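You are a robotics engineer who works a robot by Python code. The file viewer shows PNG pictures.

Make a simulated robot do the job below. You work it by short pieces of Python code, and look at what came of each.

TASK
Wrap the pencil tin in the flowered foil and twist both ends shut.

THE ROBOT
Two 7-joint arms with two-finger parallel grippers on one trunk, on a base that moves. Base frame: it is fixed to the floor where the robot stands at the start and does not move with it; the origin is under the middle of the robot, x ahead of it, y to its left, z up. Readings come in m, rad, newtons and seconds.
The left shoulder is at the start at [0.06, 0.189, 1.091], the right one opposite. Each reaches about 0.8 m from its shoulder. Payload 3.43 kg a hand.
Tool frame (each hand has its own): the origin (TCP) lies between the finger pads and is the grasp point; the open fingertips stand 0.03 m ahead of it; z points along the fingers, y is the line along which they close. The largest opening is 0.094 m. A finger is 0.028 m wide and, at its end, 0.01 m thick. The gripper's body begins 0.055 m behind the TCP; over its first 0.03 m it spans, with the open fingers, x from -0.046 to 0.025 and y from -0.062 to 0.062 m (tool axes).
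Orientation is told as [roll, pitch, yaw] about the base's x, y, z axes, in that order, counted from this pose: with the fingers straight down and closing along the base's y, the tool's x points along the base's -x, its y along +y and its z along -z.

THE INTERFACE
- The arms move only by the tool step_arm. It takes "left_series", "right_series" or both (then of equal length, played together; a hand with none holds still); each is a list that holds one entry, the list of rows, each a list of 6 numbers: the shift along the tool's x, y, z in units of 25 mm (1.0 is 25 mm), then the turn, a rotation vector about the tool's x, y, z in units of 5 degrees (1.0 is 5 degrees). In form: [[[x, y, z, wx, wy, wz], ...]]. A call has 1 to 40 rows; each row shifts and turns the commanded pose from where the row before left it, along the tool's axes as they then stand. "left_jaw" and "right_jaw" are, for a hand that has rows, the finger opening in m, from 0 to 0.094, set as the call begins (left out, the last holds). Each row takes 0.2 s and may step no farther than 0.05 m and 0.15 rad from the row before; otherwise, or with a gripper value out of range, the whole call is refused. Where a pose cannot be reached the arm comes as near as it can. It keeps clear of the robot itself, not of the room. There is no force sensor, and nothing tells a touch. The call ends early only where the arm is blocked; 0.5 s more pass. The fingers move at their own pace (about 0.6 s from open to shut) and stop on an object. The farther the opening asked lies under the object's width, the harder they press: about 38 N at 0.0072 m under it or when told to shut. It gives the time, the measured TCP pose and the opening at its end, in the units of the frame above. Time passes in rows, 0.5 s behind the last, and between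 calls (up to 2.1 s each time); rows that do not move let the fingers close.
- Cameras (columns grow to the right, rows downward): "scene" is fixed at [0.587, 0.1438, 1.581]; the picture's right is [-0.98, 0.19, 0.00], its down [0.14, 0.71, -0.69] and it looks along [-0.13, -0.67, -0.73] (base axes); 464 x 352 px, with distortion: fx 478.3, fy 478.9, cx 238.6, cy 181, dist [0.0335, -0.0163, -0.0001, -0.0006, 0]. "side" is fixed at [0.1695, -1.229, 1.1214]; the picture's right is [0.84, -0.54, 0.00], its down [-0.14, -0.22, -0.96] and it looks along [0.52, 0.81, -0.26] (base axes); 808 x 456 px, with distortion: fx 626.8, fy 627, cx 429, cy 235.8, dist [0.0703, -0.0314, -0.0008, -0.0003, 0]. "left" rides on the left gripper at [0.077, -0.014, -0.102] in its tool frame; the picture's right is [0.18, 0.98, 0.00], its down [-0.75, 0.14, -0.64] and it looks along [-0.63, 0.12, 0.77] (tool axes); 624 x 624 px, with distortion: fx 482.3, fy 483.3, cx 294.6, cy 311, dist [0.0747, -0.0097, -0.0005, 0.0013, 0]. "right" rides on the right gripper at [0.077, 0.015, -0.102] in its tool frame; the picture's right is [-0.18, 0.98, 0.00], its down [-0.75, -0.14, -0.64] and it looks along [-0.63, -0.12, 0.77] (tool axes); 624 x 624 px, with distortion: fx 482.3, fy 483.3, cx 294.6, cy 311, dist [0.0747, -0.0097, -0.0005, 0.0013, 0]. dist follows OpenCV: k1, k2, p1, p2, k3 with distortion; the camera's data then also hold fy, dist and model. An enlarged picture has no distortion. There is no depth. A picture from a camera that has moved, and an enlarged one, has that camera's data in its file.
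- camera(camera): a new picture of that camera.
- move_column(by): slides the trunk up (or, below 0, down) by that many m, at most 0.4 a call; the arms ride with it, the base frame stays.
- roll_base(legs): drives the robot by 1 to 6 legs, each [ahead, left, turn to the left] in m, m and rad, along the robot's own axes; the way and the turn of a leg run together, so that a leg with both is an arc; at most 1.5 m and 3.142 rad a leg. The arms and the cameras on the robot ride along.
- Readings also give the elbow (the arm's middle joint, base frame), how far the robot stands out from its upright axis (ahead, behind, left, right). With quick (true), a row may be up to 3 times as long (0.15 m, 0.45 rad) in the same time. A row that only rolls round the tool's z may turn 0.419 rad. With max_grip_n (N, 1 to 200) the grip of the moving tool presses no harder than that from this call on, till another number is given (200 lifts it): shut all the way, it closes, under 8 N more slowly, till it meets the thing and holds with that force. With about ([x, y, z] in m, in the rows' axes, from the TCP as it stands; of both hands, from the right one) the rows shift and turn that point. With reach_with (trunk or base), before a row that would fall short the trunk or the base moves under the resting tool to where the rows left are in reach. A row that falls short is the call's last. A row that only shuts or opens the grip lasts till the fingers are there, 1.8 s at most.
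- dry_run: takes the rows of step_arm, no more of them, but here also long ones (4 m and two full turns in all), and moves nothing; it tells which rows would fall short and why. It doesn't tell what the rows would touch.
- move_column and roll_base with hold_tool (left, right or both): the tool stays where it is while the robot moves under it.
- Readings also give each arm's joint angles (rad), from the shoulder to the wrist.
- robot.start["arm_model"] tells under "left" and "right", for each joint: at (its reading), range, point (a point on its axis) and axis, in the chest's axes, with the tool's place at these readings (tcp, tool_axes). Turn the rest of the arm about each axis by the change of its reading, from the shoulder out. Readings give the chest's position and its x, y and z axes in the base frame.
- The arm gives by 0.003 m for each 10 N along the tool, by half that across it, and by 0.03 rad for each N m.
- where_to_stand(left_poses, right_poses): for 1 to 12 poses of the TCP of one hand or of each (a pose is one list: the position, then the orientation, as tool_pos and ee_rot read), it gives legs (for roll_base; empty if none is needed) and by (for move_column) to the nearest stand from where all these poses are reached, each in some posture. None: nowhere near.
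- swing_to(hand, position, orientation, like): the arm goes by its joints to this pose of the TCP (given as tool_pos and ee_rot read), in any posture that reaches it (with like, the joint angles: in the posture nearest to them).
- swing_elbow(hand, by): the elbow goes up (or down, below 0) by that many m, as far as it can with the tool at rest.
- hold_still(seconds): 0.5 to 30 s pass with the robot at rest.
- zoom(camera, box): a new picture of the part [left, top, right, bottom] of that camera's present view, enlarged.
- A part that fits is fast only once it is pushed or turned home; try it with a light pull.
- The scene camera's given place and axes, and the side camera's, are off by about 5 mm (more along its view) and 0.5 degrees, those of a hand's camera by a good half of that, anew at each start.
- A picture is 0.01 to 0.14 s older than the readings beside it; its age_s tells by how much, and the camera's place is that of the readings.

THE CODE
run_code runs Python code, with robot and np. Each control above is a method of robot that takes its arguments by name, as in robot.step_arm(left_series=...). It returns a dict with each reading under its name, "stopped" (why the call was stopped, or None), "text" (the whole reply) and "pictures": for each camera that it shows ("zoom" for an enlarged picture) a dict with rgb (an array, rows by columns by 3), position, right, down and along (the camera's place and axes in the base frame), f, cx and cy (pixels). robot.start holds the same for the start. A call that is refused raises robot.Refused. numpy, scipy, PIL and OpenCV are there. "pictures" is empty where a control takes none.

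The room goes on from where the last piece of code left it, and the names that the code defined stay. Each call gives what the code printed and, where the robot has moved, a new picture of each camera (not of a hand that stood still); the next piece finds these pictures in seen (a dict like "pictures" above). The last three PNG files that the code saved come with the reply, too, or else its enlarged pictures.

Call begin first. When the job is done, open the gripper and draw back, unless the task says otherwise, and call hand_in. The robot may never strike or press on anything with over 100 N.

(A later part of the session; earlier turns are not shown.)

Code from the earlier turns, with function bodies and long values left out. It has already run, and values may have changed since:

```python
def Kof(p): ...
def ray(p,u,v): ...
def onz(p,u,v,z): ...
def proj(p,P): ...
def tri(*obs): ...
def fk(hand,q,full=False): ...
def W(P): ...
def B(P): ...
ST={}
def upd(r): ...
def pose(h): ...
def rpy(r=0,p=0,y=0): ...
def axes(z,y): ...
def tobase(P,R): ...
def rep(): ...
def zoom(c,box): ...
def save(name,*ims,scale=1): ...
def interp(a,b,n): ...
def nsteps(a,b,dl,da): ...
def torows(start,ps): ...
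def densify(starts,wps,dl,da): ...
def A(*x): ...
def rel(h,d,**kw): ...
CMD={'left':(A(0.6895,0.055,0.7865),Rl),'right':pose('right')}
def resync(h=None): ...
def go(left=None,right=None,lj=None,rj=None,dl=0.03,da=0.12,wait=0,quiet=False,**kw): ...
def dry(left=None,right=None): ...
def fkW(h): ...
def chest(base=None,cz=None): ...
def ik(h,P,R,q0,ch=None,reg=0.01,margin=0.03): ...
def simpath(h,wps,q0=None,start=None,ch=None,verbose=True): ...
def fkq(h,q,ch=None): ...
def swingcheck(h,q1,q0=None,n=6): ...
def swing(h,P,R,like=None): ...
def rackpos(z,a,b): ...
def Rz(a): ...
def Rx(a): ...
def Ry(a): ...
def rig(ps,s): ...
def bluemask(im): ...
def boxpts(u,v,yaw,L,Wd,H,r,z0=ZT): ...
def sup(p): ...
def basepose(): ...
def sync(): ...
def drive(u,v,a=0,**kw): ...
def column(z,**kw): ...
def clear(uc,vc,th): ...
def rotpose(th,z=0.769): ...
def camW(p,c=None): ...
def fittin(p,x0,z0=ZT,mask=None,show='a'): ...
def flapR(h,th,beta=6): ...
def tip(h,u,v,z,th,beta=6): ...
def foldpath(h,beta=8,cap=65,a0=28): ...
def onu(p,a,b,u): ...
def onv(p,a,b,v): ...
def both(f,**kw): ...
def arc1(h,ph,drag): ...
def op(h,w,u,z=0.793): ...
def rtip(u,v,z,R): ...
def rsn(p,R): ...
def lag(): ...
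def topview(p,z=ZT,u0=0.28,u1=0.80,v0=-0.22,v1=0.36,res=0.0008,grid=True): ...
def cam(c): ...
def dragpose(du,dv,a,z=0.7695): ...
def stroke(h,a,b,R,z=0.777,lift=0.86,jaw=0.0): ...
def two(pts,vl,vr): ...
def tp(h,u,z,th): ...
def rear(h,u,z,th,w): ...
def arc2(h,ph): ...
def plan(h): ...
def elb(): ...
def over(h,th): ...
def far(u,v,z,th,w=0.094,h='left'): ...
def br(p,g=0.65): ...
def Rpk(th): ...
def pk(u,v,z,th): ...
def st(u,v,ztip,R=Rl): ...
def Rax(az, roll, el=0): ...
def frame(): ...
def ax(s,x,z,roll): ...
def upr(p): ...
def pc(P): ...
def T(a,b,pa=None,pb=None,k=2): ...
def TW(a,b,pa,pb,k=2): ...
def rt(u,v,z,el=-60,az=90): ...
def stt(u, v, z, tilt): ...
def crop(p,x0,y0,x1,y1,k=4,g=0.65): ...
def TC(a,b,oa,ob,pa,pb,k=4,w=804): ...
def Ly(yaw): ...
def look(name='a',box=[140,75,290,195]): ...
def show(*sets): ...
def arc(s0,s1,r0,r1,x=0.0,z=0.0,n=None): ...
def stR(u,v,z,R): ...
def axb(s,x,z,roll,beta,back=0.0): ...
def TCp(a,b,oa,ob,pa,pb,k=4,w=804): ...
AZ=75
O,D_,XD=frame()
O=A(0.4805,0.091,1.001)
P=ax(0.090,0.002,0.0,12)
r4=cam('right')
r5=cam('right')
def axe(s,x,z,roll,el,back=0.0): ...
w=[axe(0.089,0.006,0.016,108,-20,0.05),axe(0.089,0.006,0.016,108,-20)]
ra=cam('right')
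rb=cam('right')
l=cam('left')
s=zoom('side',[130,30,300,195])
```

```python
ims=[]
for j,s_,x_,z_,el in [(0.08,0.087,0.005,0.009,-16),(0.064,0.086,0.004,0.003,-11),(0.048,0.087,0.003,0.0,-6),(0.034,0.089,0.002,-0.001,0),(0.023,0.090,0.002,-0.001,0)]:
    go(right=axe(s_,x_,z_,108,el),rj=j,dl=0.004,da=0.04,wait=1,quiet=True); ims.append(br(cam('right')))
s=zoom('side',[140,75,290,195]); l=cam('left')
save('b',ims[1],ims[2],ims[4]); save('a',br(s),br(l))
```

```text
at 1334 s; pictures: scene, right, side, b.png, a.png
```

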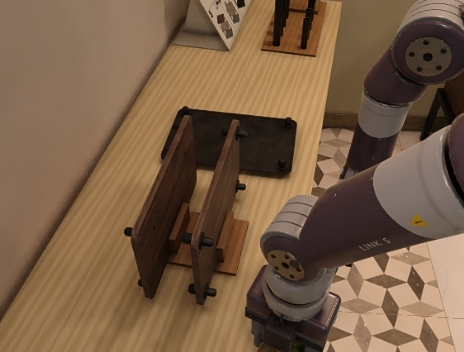

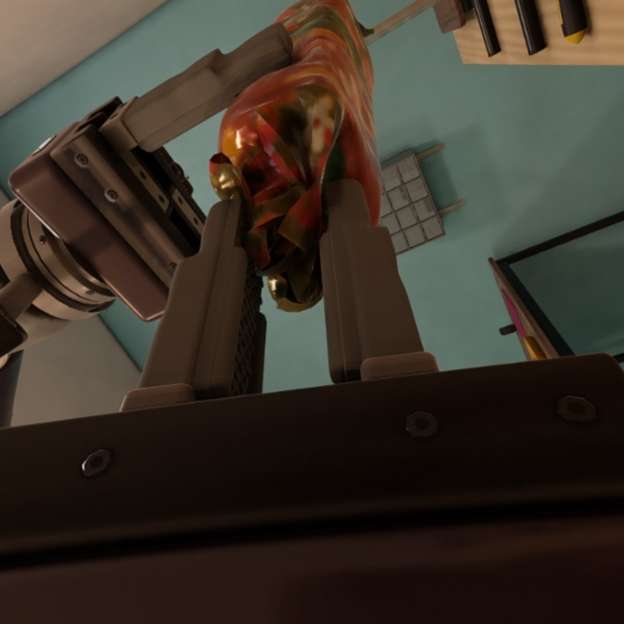

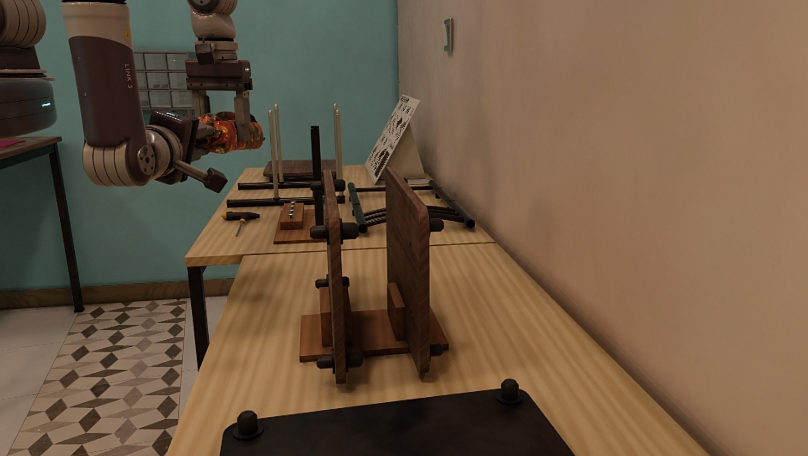

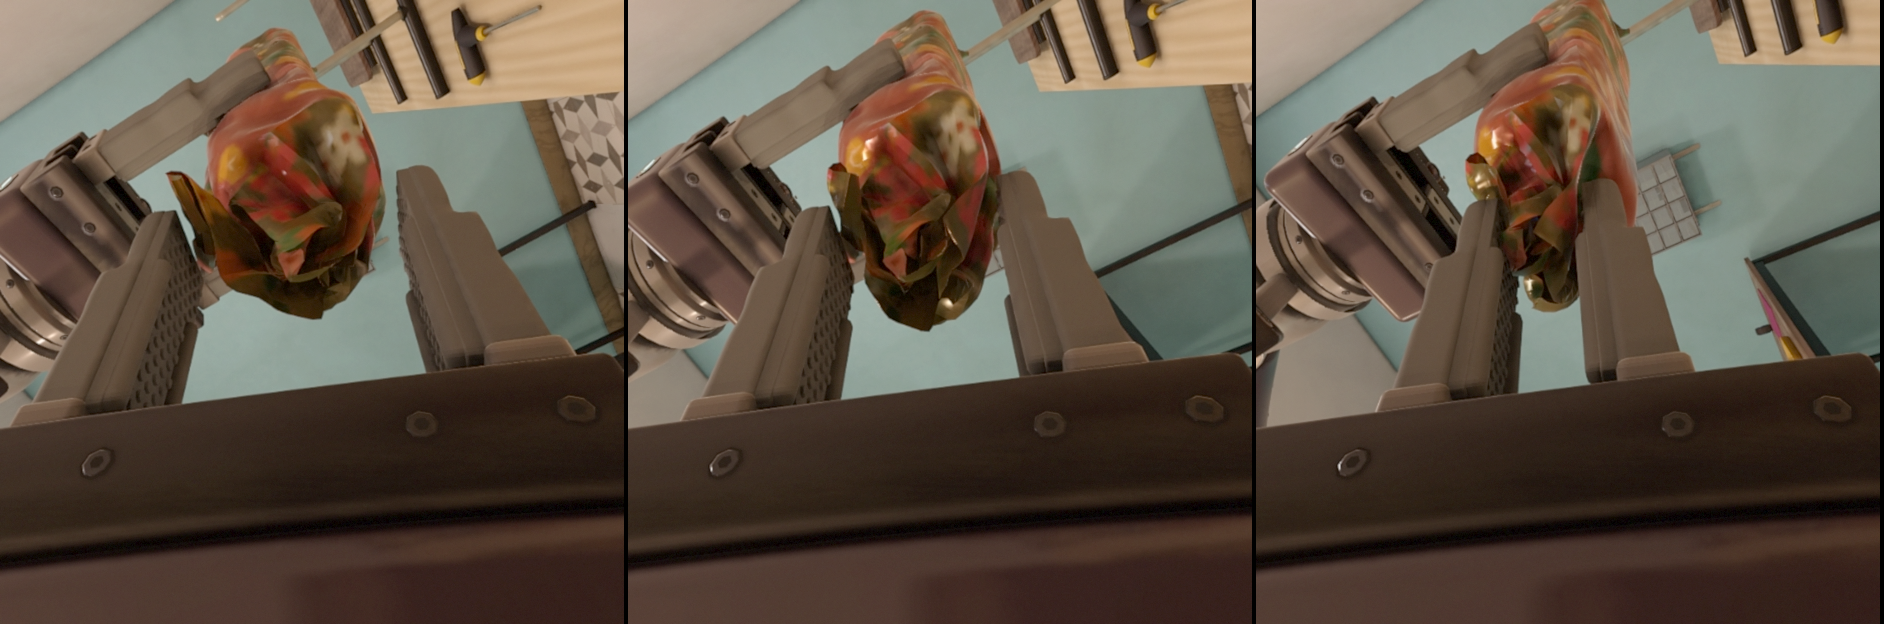

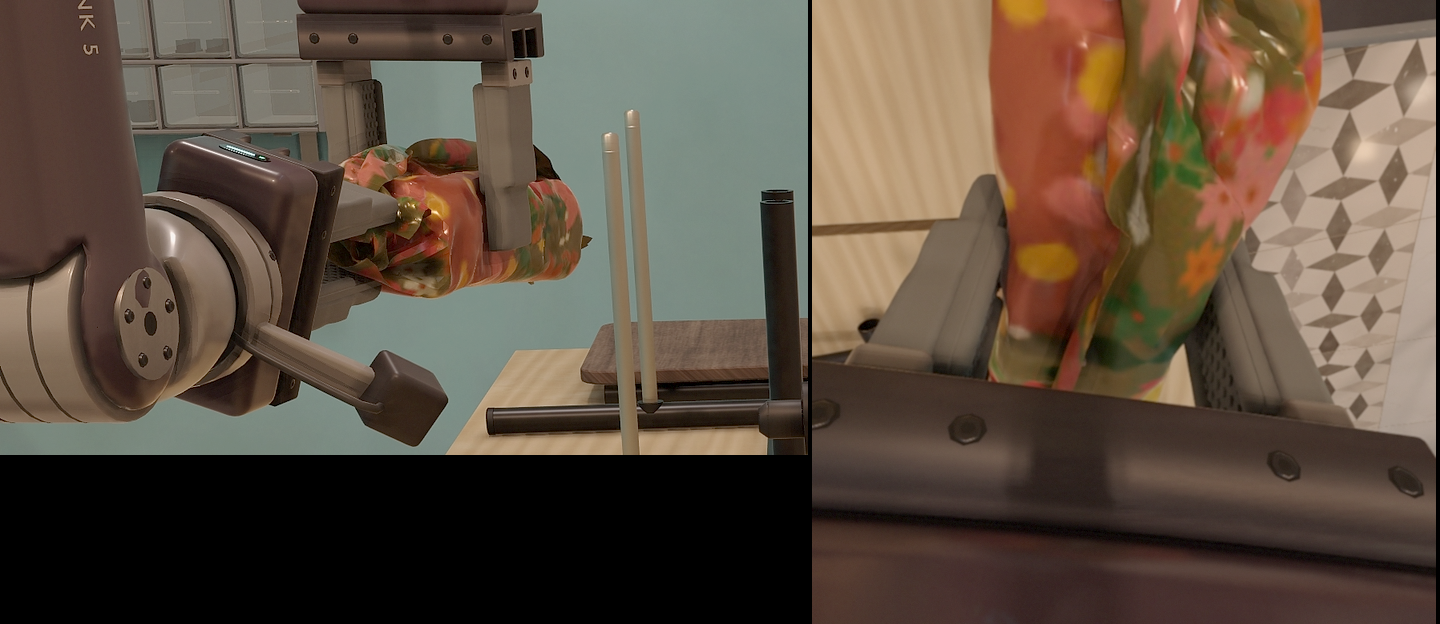

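```python
P=ax(0.090,0.003,-0.001,108)
for j in (0.017,0.012,0.008,0.004): go(right=P,rj=j,wait=1,quiet=True); print(j,ST['right_gripper_width'])
ra=cam('right'); sa=zoom('side',[140,75,290,195])
go(right=ax(0.097,0.002,0.0,108),dl=0.002); rb=cam('right'); print(pose('left')[0]-CMD['left'][0])
go(right=ax(0.103,0.001,0.0,108),dl=0.002); rc=cam('right'); sb=zoom('side',[140,75,290,195]); print(pose('left')[0]-CMD['left'][0])
save('b',br(ra),br(rb),br(rc)); save('a',br(sa),br(sb)); save('c',br(cam('left')))
```

```text
0.017 0.0151
0.012 0.0112
0.008 0.0069
0.004 0.0056
right at [ 0.4502 -0.0312  1.0029] err [0.6 0.9 1.9] ang [-0.2 -0.  -0.3] w 0.0056 q [ 0.26  0.65  0.99  1.49 -1.56 -1.57 -1.24]
[ 0.0002 -0.0008 -0.0004]
right at [ 0.4481 -0.0386  1.0009] err [ 1.  -0.8 -0.1] ang [-0.2 -0.  -0.2] w 0.0056 q [ 0.28  0.65  0.99  1.49 -1.59 -1.57 -1.24]
[ 0.0002 -0.001  -0.0004]
at 1339 s; pictures: scene, right, side, b.png, a.png, c.png
```

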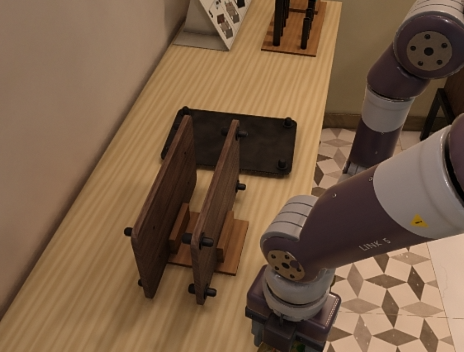

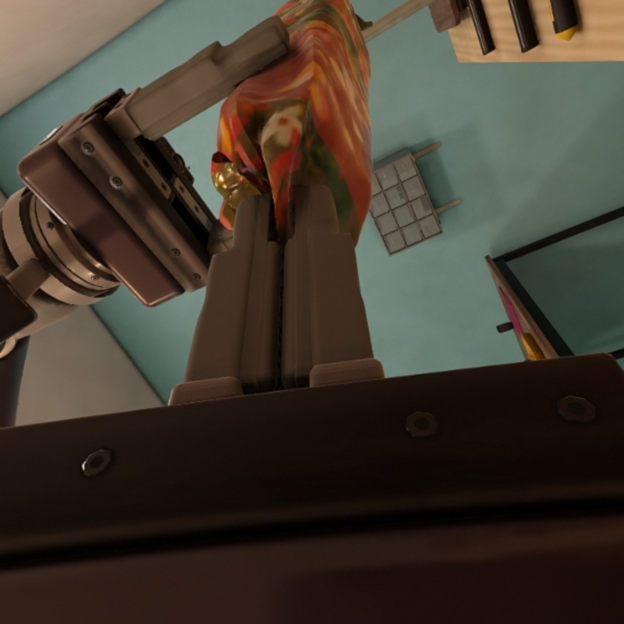

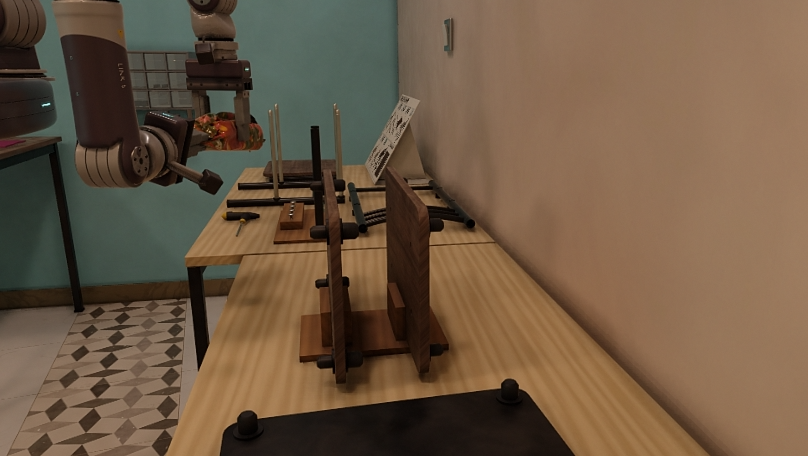

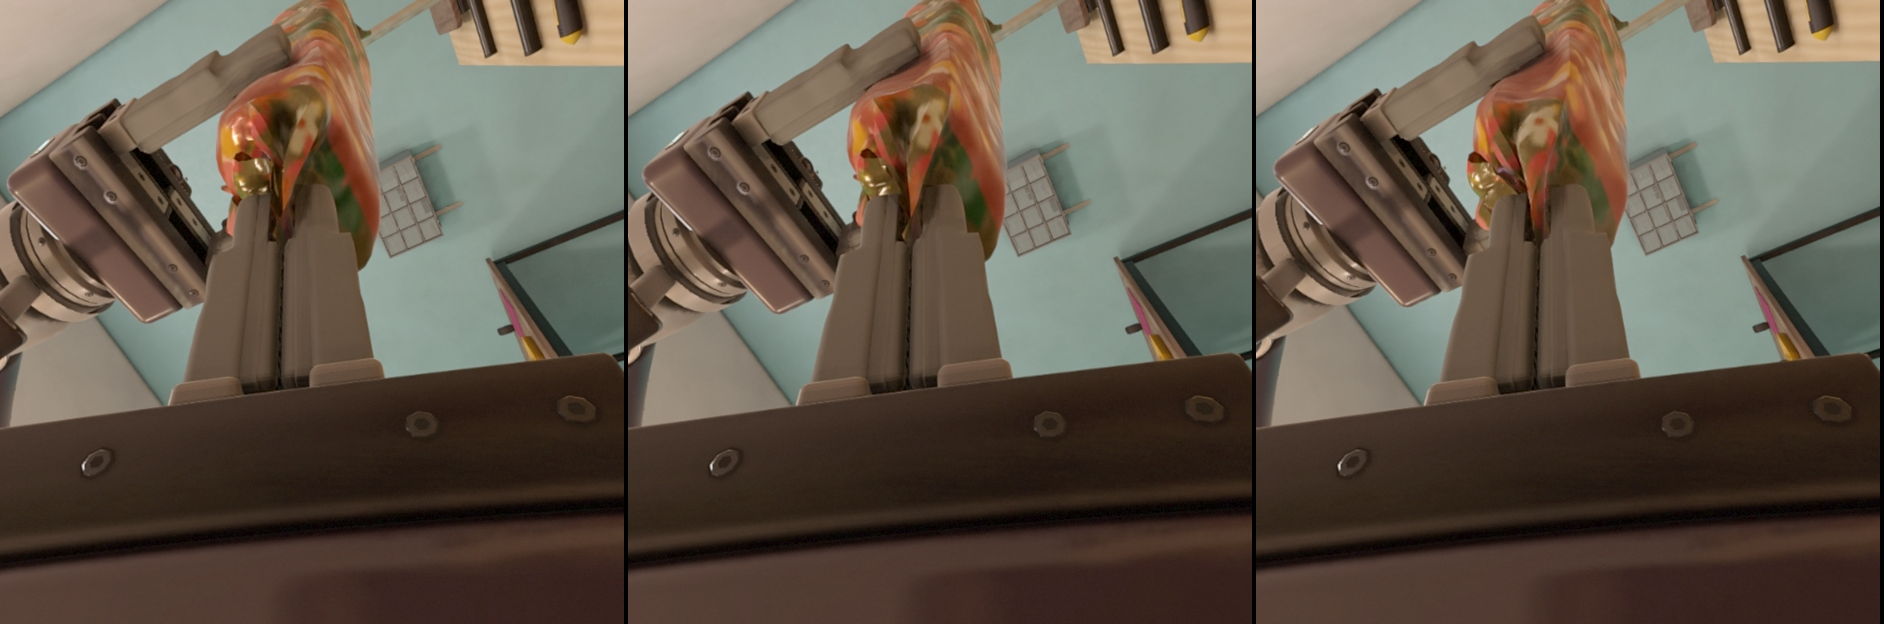

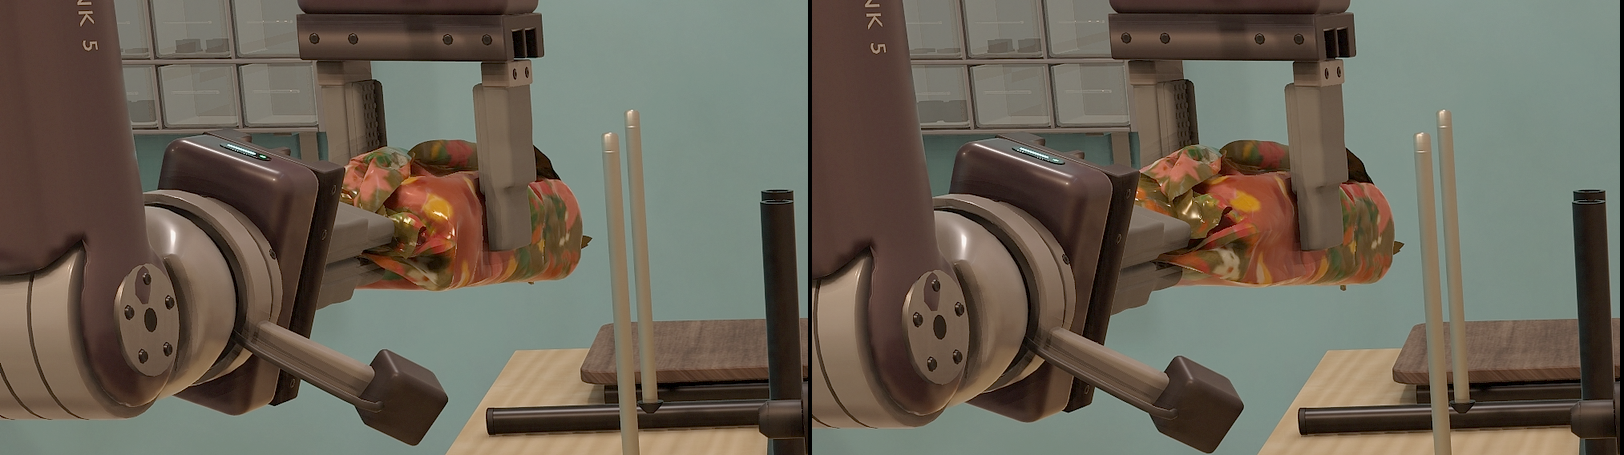

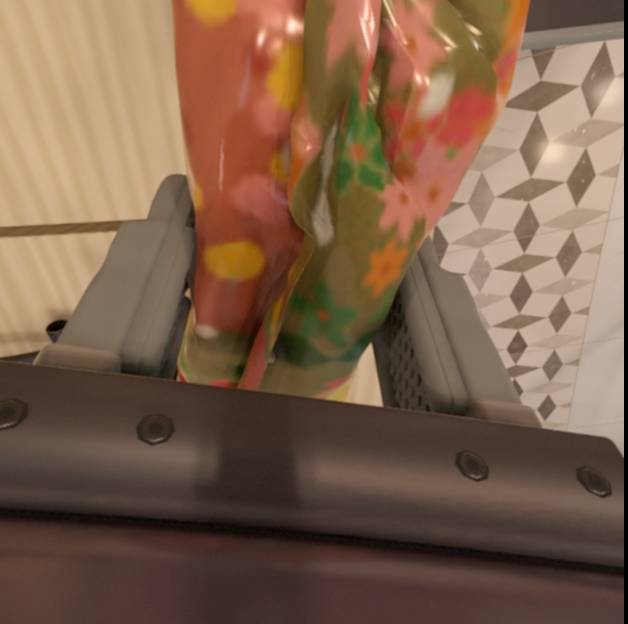

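```python
P=ax(0.103,0.001,0.0,108)
go(right=P,rj=0.012,wait=1,quiet=True); go(right=P,rj=0.03,wait=1,quiet=True); ra=cam('right')
go(right=ax(0.115,0.001,0.0,108),rj=0.07,wait=1,dl=0.005,quiet=True)
go(right=ax(0.16,0.0,0.0,100),rj=0.094,dl=0.015,quiet=True); r3=cam('right')
go(right=[ax(0.16,0.0,0.02,55)],da=0.14,quiet=True); r4=cam('right')
go(right=[ax(0.16,0.0,0.03,12)],da=0.14,quiet=True); r5=cam('right')
save('c',crop(r3,150,0,450,300,k=2),crop(r4,150,0,450,300,k=2),crop(r5,150,0,450,300,k=2))
```

```text
at 1346 s; pictures: scene, right, side, c.png
```

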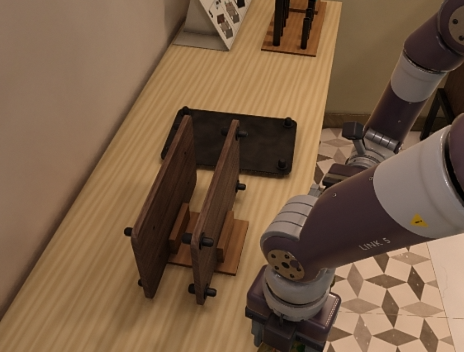

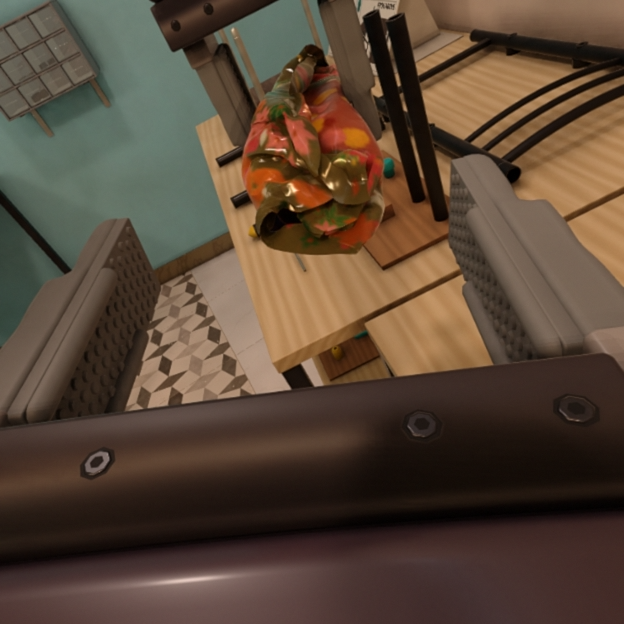

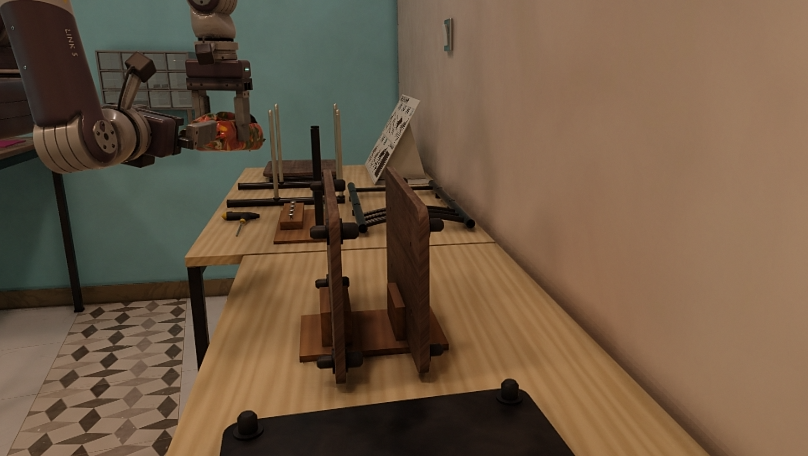

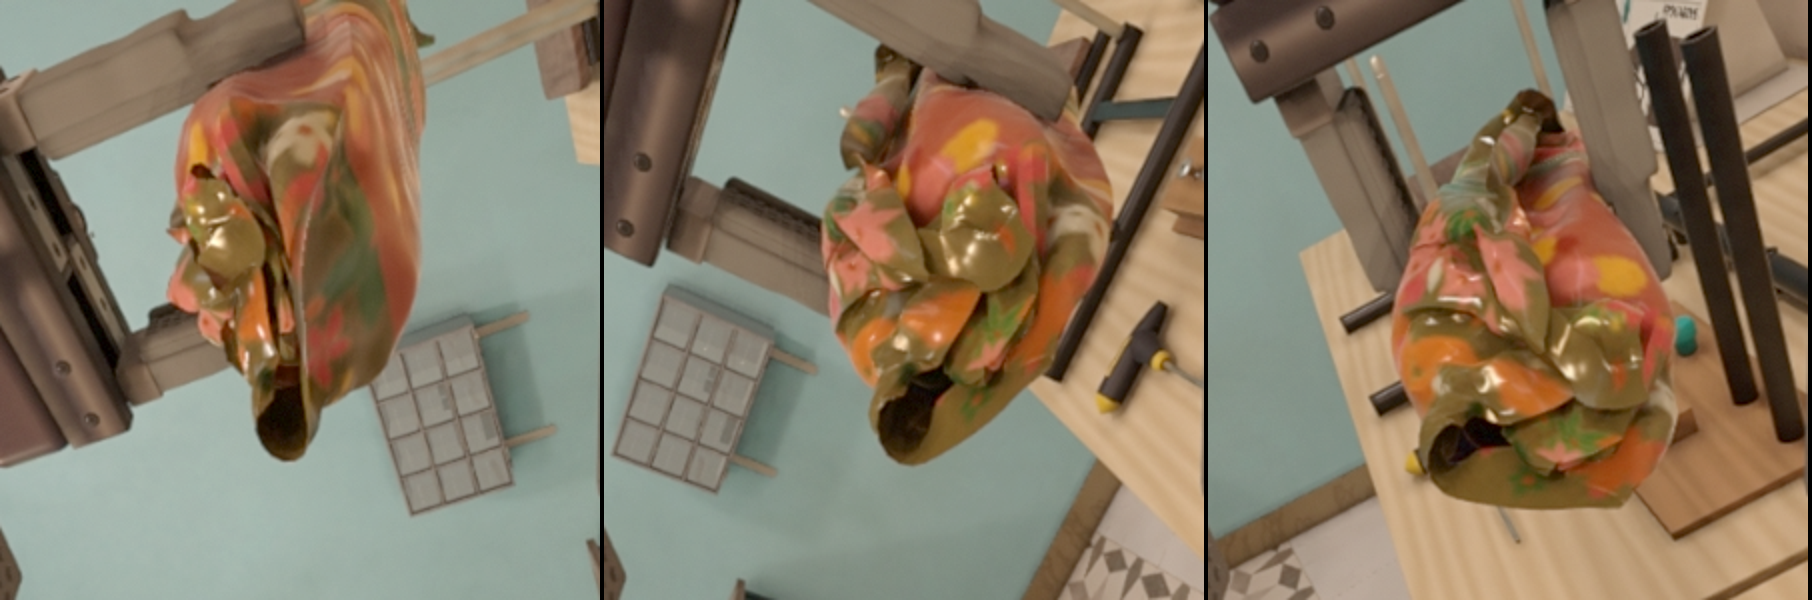

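```python
z5=zoom('right',[220,100,400,280])
go(right=[ax(0.16,0.04,0.03,12)],quiet=True); z6=zoom('right',[165,120,345,300]); r6=cam('right')
save('c',br(z5),br(z6),scale=1.5)
```

```text
at 1347 s; pictures: scene, right, side, c.png
```

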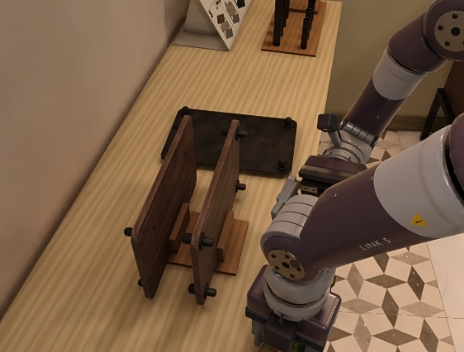

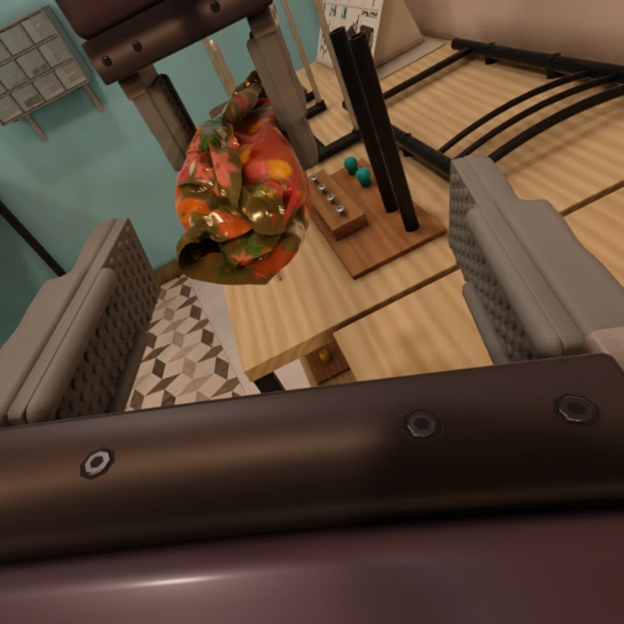

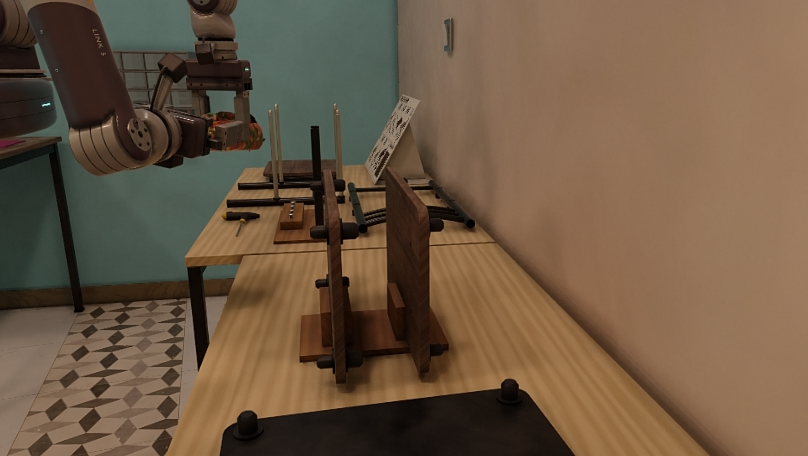

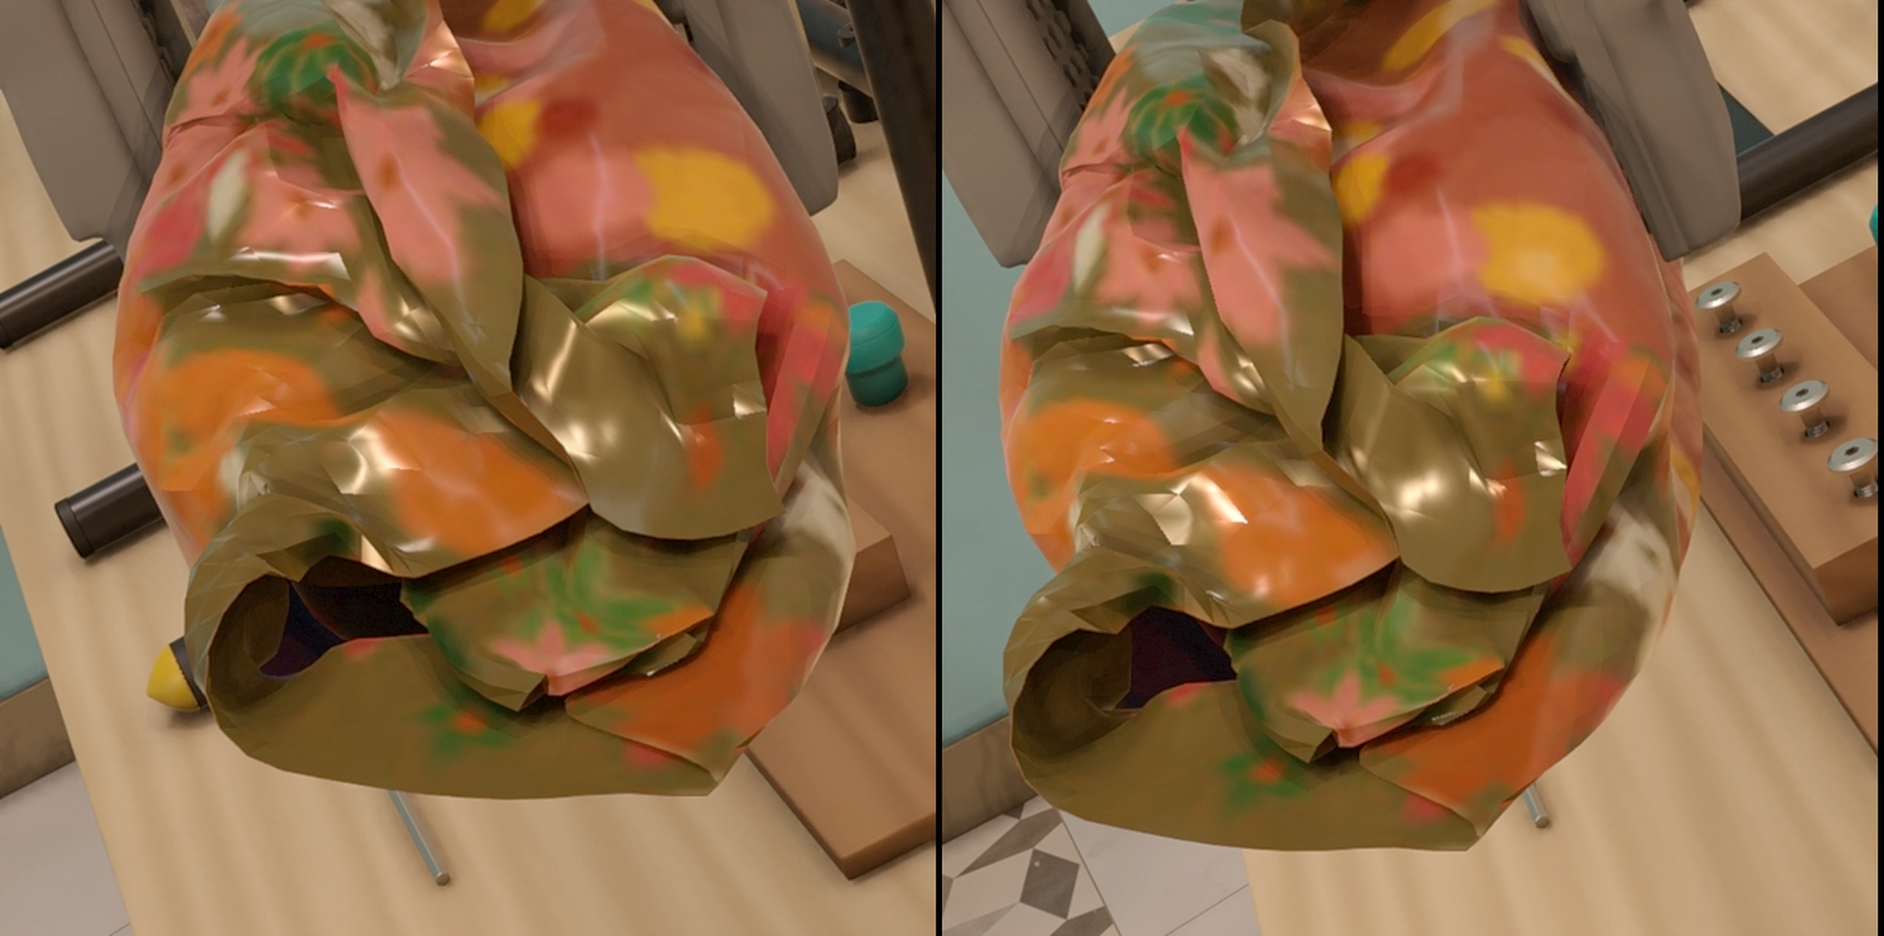

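```python
for n,a,b in [('corner',(785,512),(1571,570)),('edge',(591,505),(1400,558)),('rimfar',(766,293),(1570,357)),('orangerim',(412,577),(1236,625)),('innerpink',(550,694),(1340,746)),('rimk',(710,795),(1468,850)),('rimk2',(566,705),(1360,757)),('green',(470,722),(1268,771)),('flapk',(512,390),(1320,452)),('pinktip',(332,68),(1184,130)),('yellow',(705,200),(1540,255))]:
    print(n,T(a,(b[0]-942,b[1]),z5,z6,k=1.5))
```

```text
corner (array([0.098, 0.024, 0.   ]), array([0.0003, 0.0003]))
edge (array([0.091, 0.009, 0.004]), array([0.0003, 0.0003]))
rimfar (array([0.078, 0.028, 0.01 ]), array([0.0002, 0.0002]))
orangerim (array([ 0.091, -0.008,  0.003]), array([0.0003, 0.0003]))
innerpink (array([ 0.111,  0.002, -0.001]), array([0.0003, 0.0003]))
rimk (array([ 0.126,  0.013, -0.006]), array([0.0003, 0.0003]))
rimk2 (array([ 0.11 ,  0.002, -0.004]), array([0.0002, 0.0002]))
green (array([ 0.11 , -0.005, -0.001]), array([0.0003, 0.0003]))
flapk (array([0.087, 0.005, 0.014]), array([0.0002, 0.0002]))
pinktip (array([ 0.047, -0.004,  0.034]), array([0.0001, 0.0001]))
yellow (array([0.056, 0.025, 0.012]), array([0.0002, 0.0002]))
at 1347 s; pictures: none, as the robot has not moved
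```

```python
go(right=[ax(0.15,0.01,0.01,50),ax(0.13,0.006,0.0,95)],da=0.14,quiet=True)
P=ax(0.078,0.006,0.001,95)
go(right=P,rj=0.07,dl=0.01,quiet=True)
for j in (0.05,0.035,0.024,0.016,0.0105,0.007): go(right=P,rj=j,wait=1,quiet=True); print(j,ST['right_gripper_width'])
ra=cam('right'); sa=zoom('side',[140,75,290,195]); la=cam('left')
go(right=ax(0.088,0.005,0.001,95),dl=0.002,quiet=True); rb=cam('right'); sb=zoom('side',[140,75,290,195]); lb=cam('left'); print(pose('left')[0]-CMD['left'][0],ST['right_gripper_width'])
save('b',br(ra),br(rb)); save('a',br(sa),br(sb)); save('c',br(la),br(lb))
```

```text
0.05 0.0501
0.035 0.035
0.024 0.0242
0.016 0.0161
0.0105 0.0109
0.007 0.0065
[ 0.0002 -0.001  -0.0001] 0.0062
at 1360 s; pictures: scene, right, side, b.png, a.png, c.png
```

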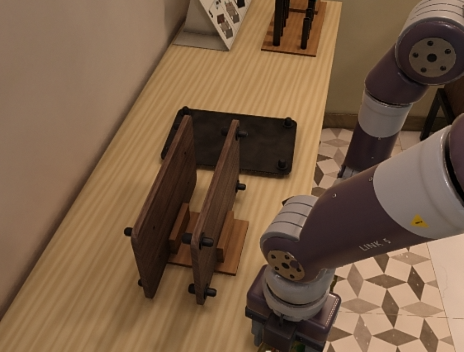

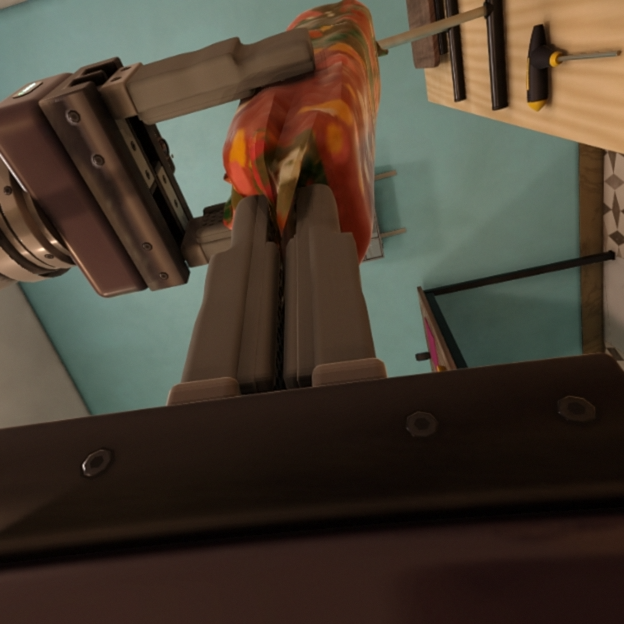

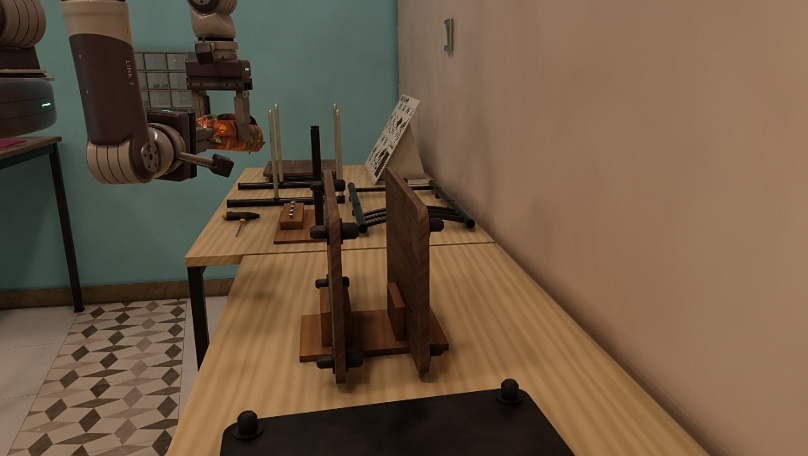

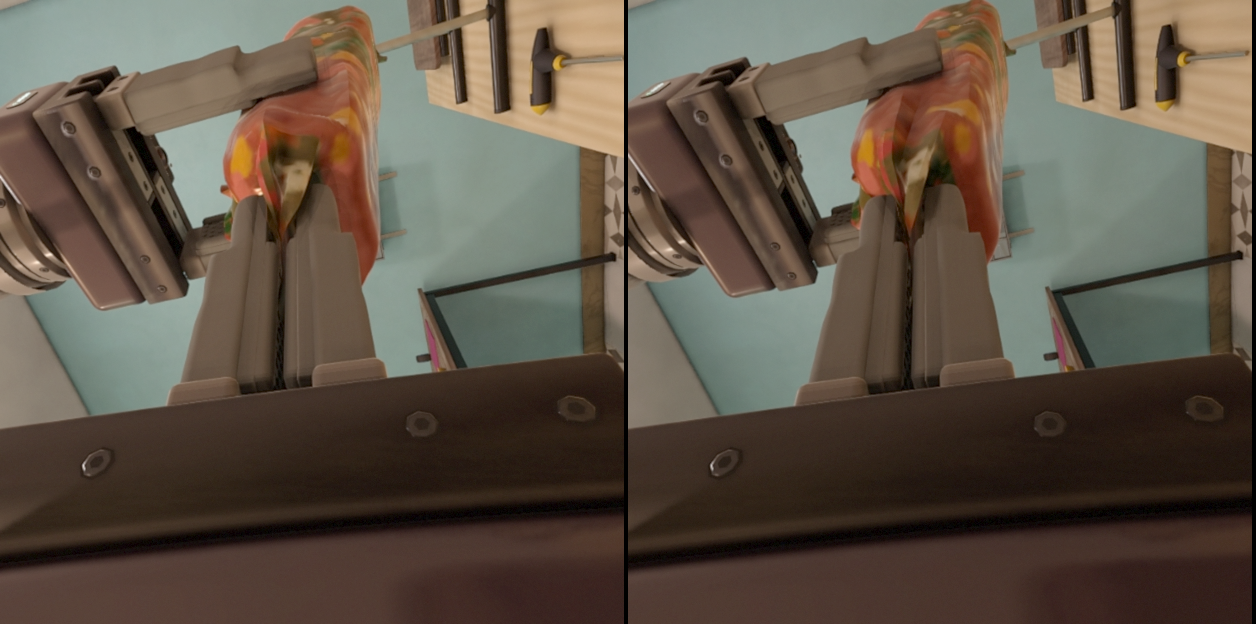

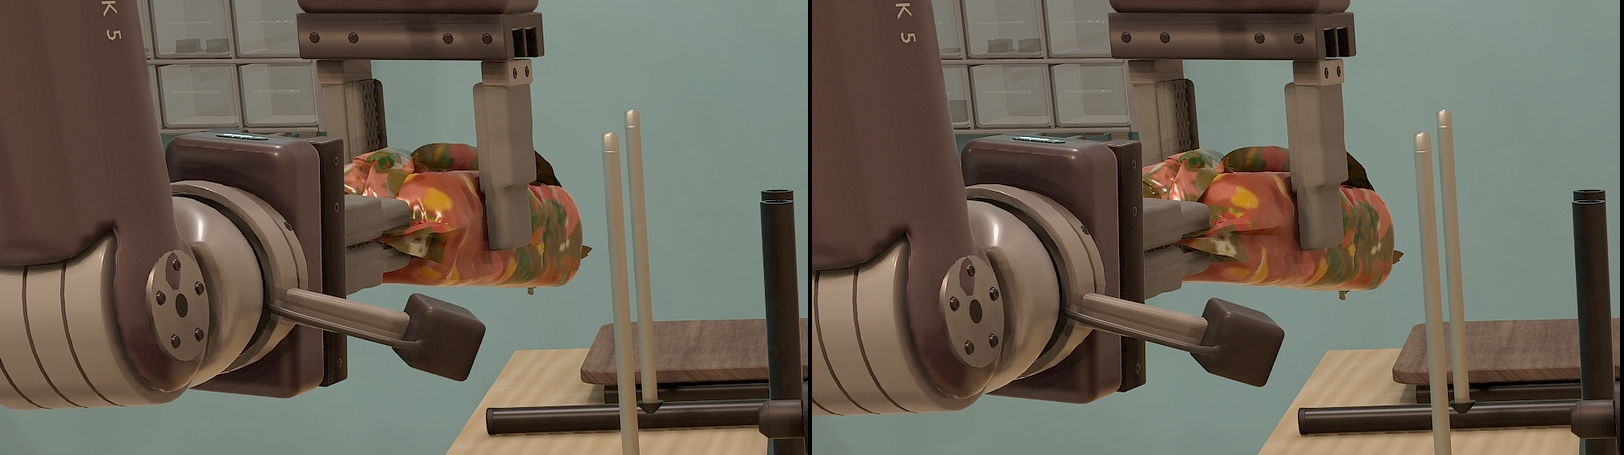

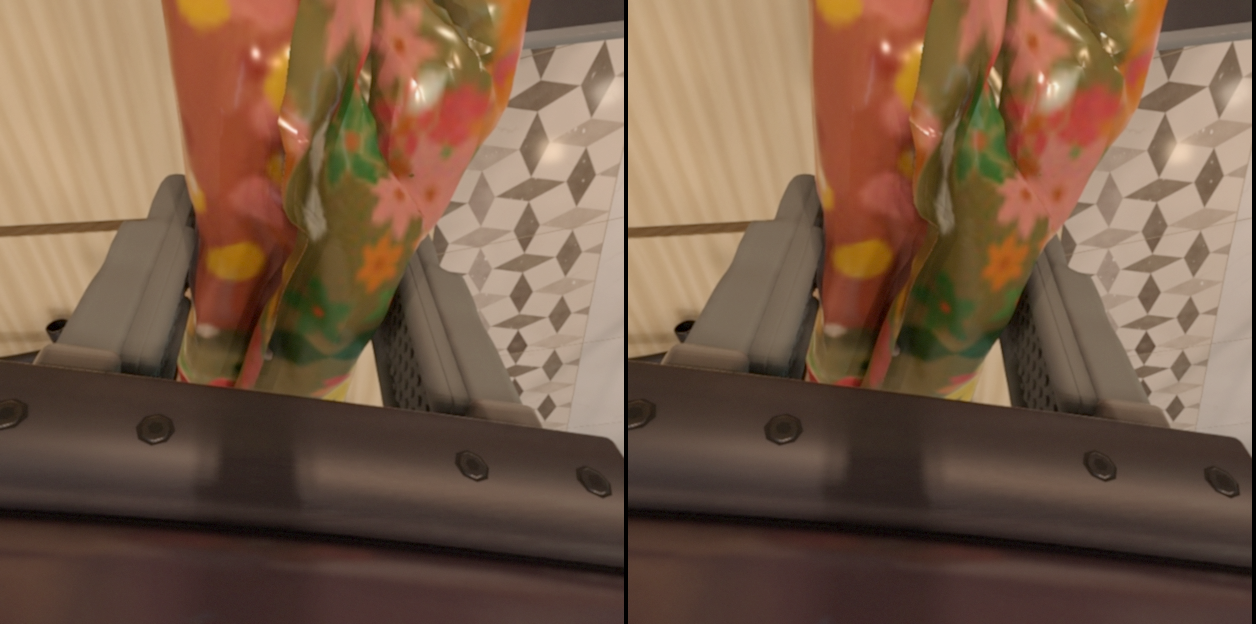

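```python
go(right=ax(0.100,0.004,0.004,95),dl=0.002,quiet=True); rb=cam('right'); sb=zoom('side',[140,75,290,195]); print(pose('left')[0]-CMD['left'][0],ST['right_gripper_width'])
P=CMD['right']
go(right=P,rj=0.014,wait=1,quiet=True); go(right=P,rj=0.035,wait=1,quiet=True)
go(right=ax(0.16,0.0,0.005,95),rj=0.094,dl=0.012,quiet=True)
go(right=[ax(0.16,0.0,0.02,55),ax(0.16,0.0,0.03,12)],da=0.14,quiet=True); z5=zoom('right',[220,90,410,280])
go(right=[ax(0.16,0.04,0.03,12)],quiet=True); z6=zoom('right',[150,115,340,305])
save('c',br(z5),br(z6),scale=1.5); save('a',br(sb),br(rb))
```

```text
[ 0.0002 -0.0005 -0.0005] 0.0058
at 1368 s; pictures: scene, right, side, c.png, a.png
```

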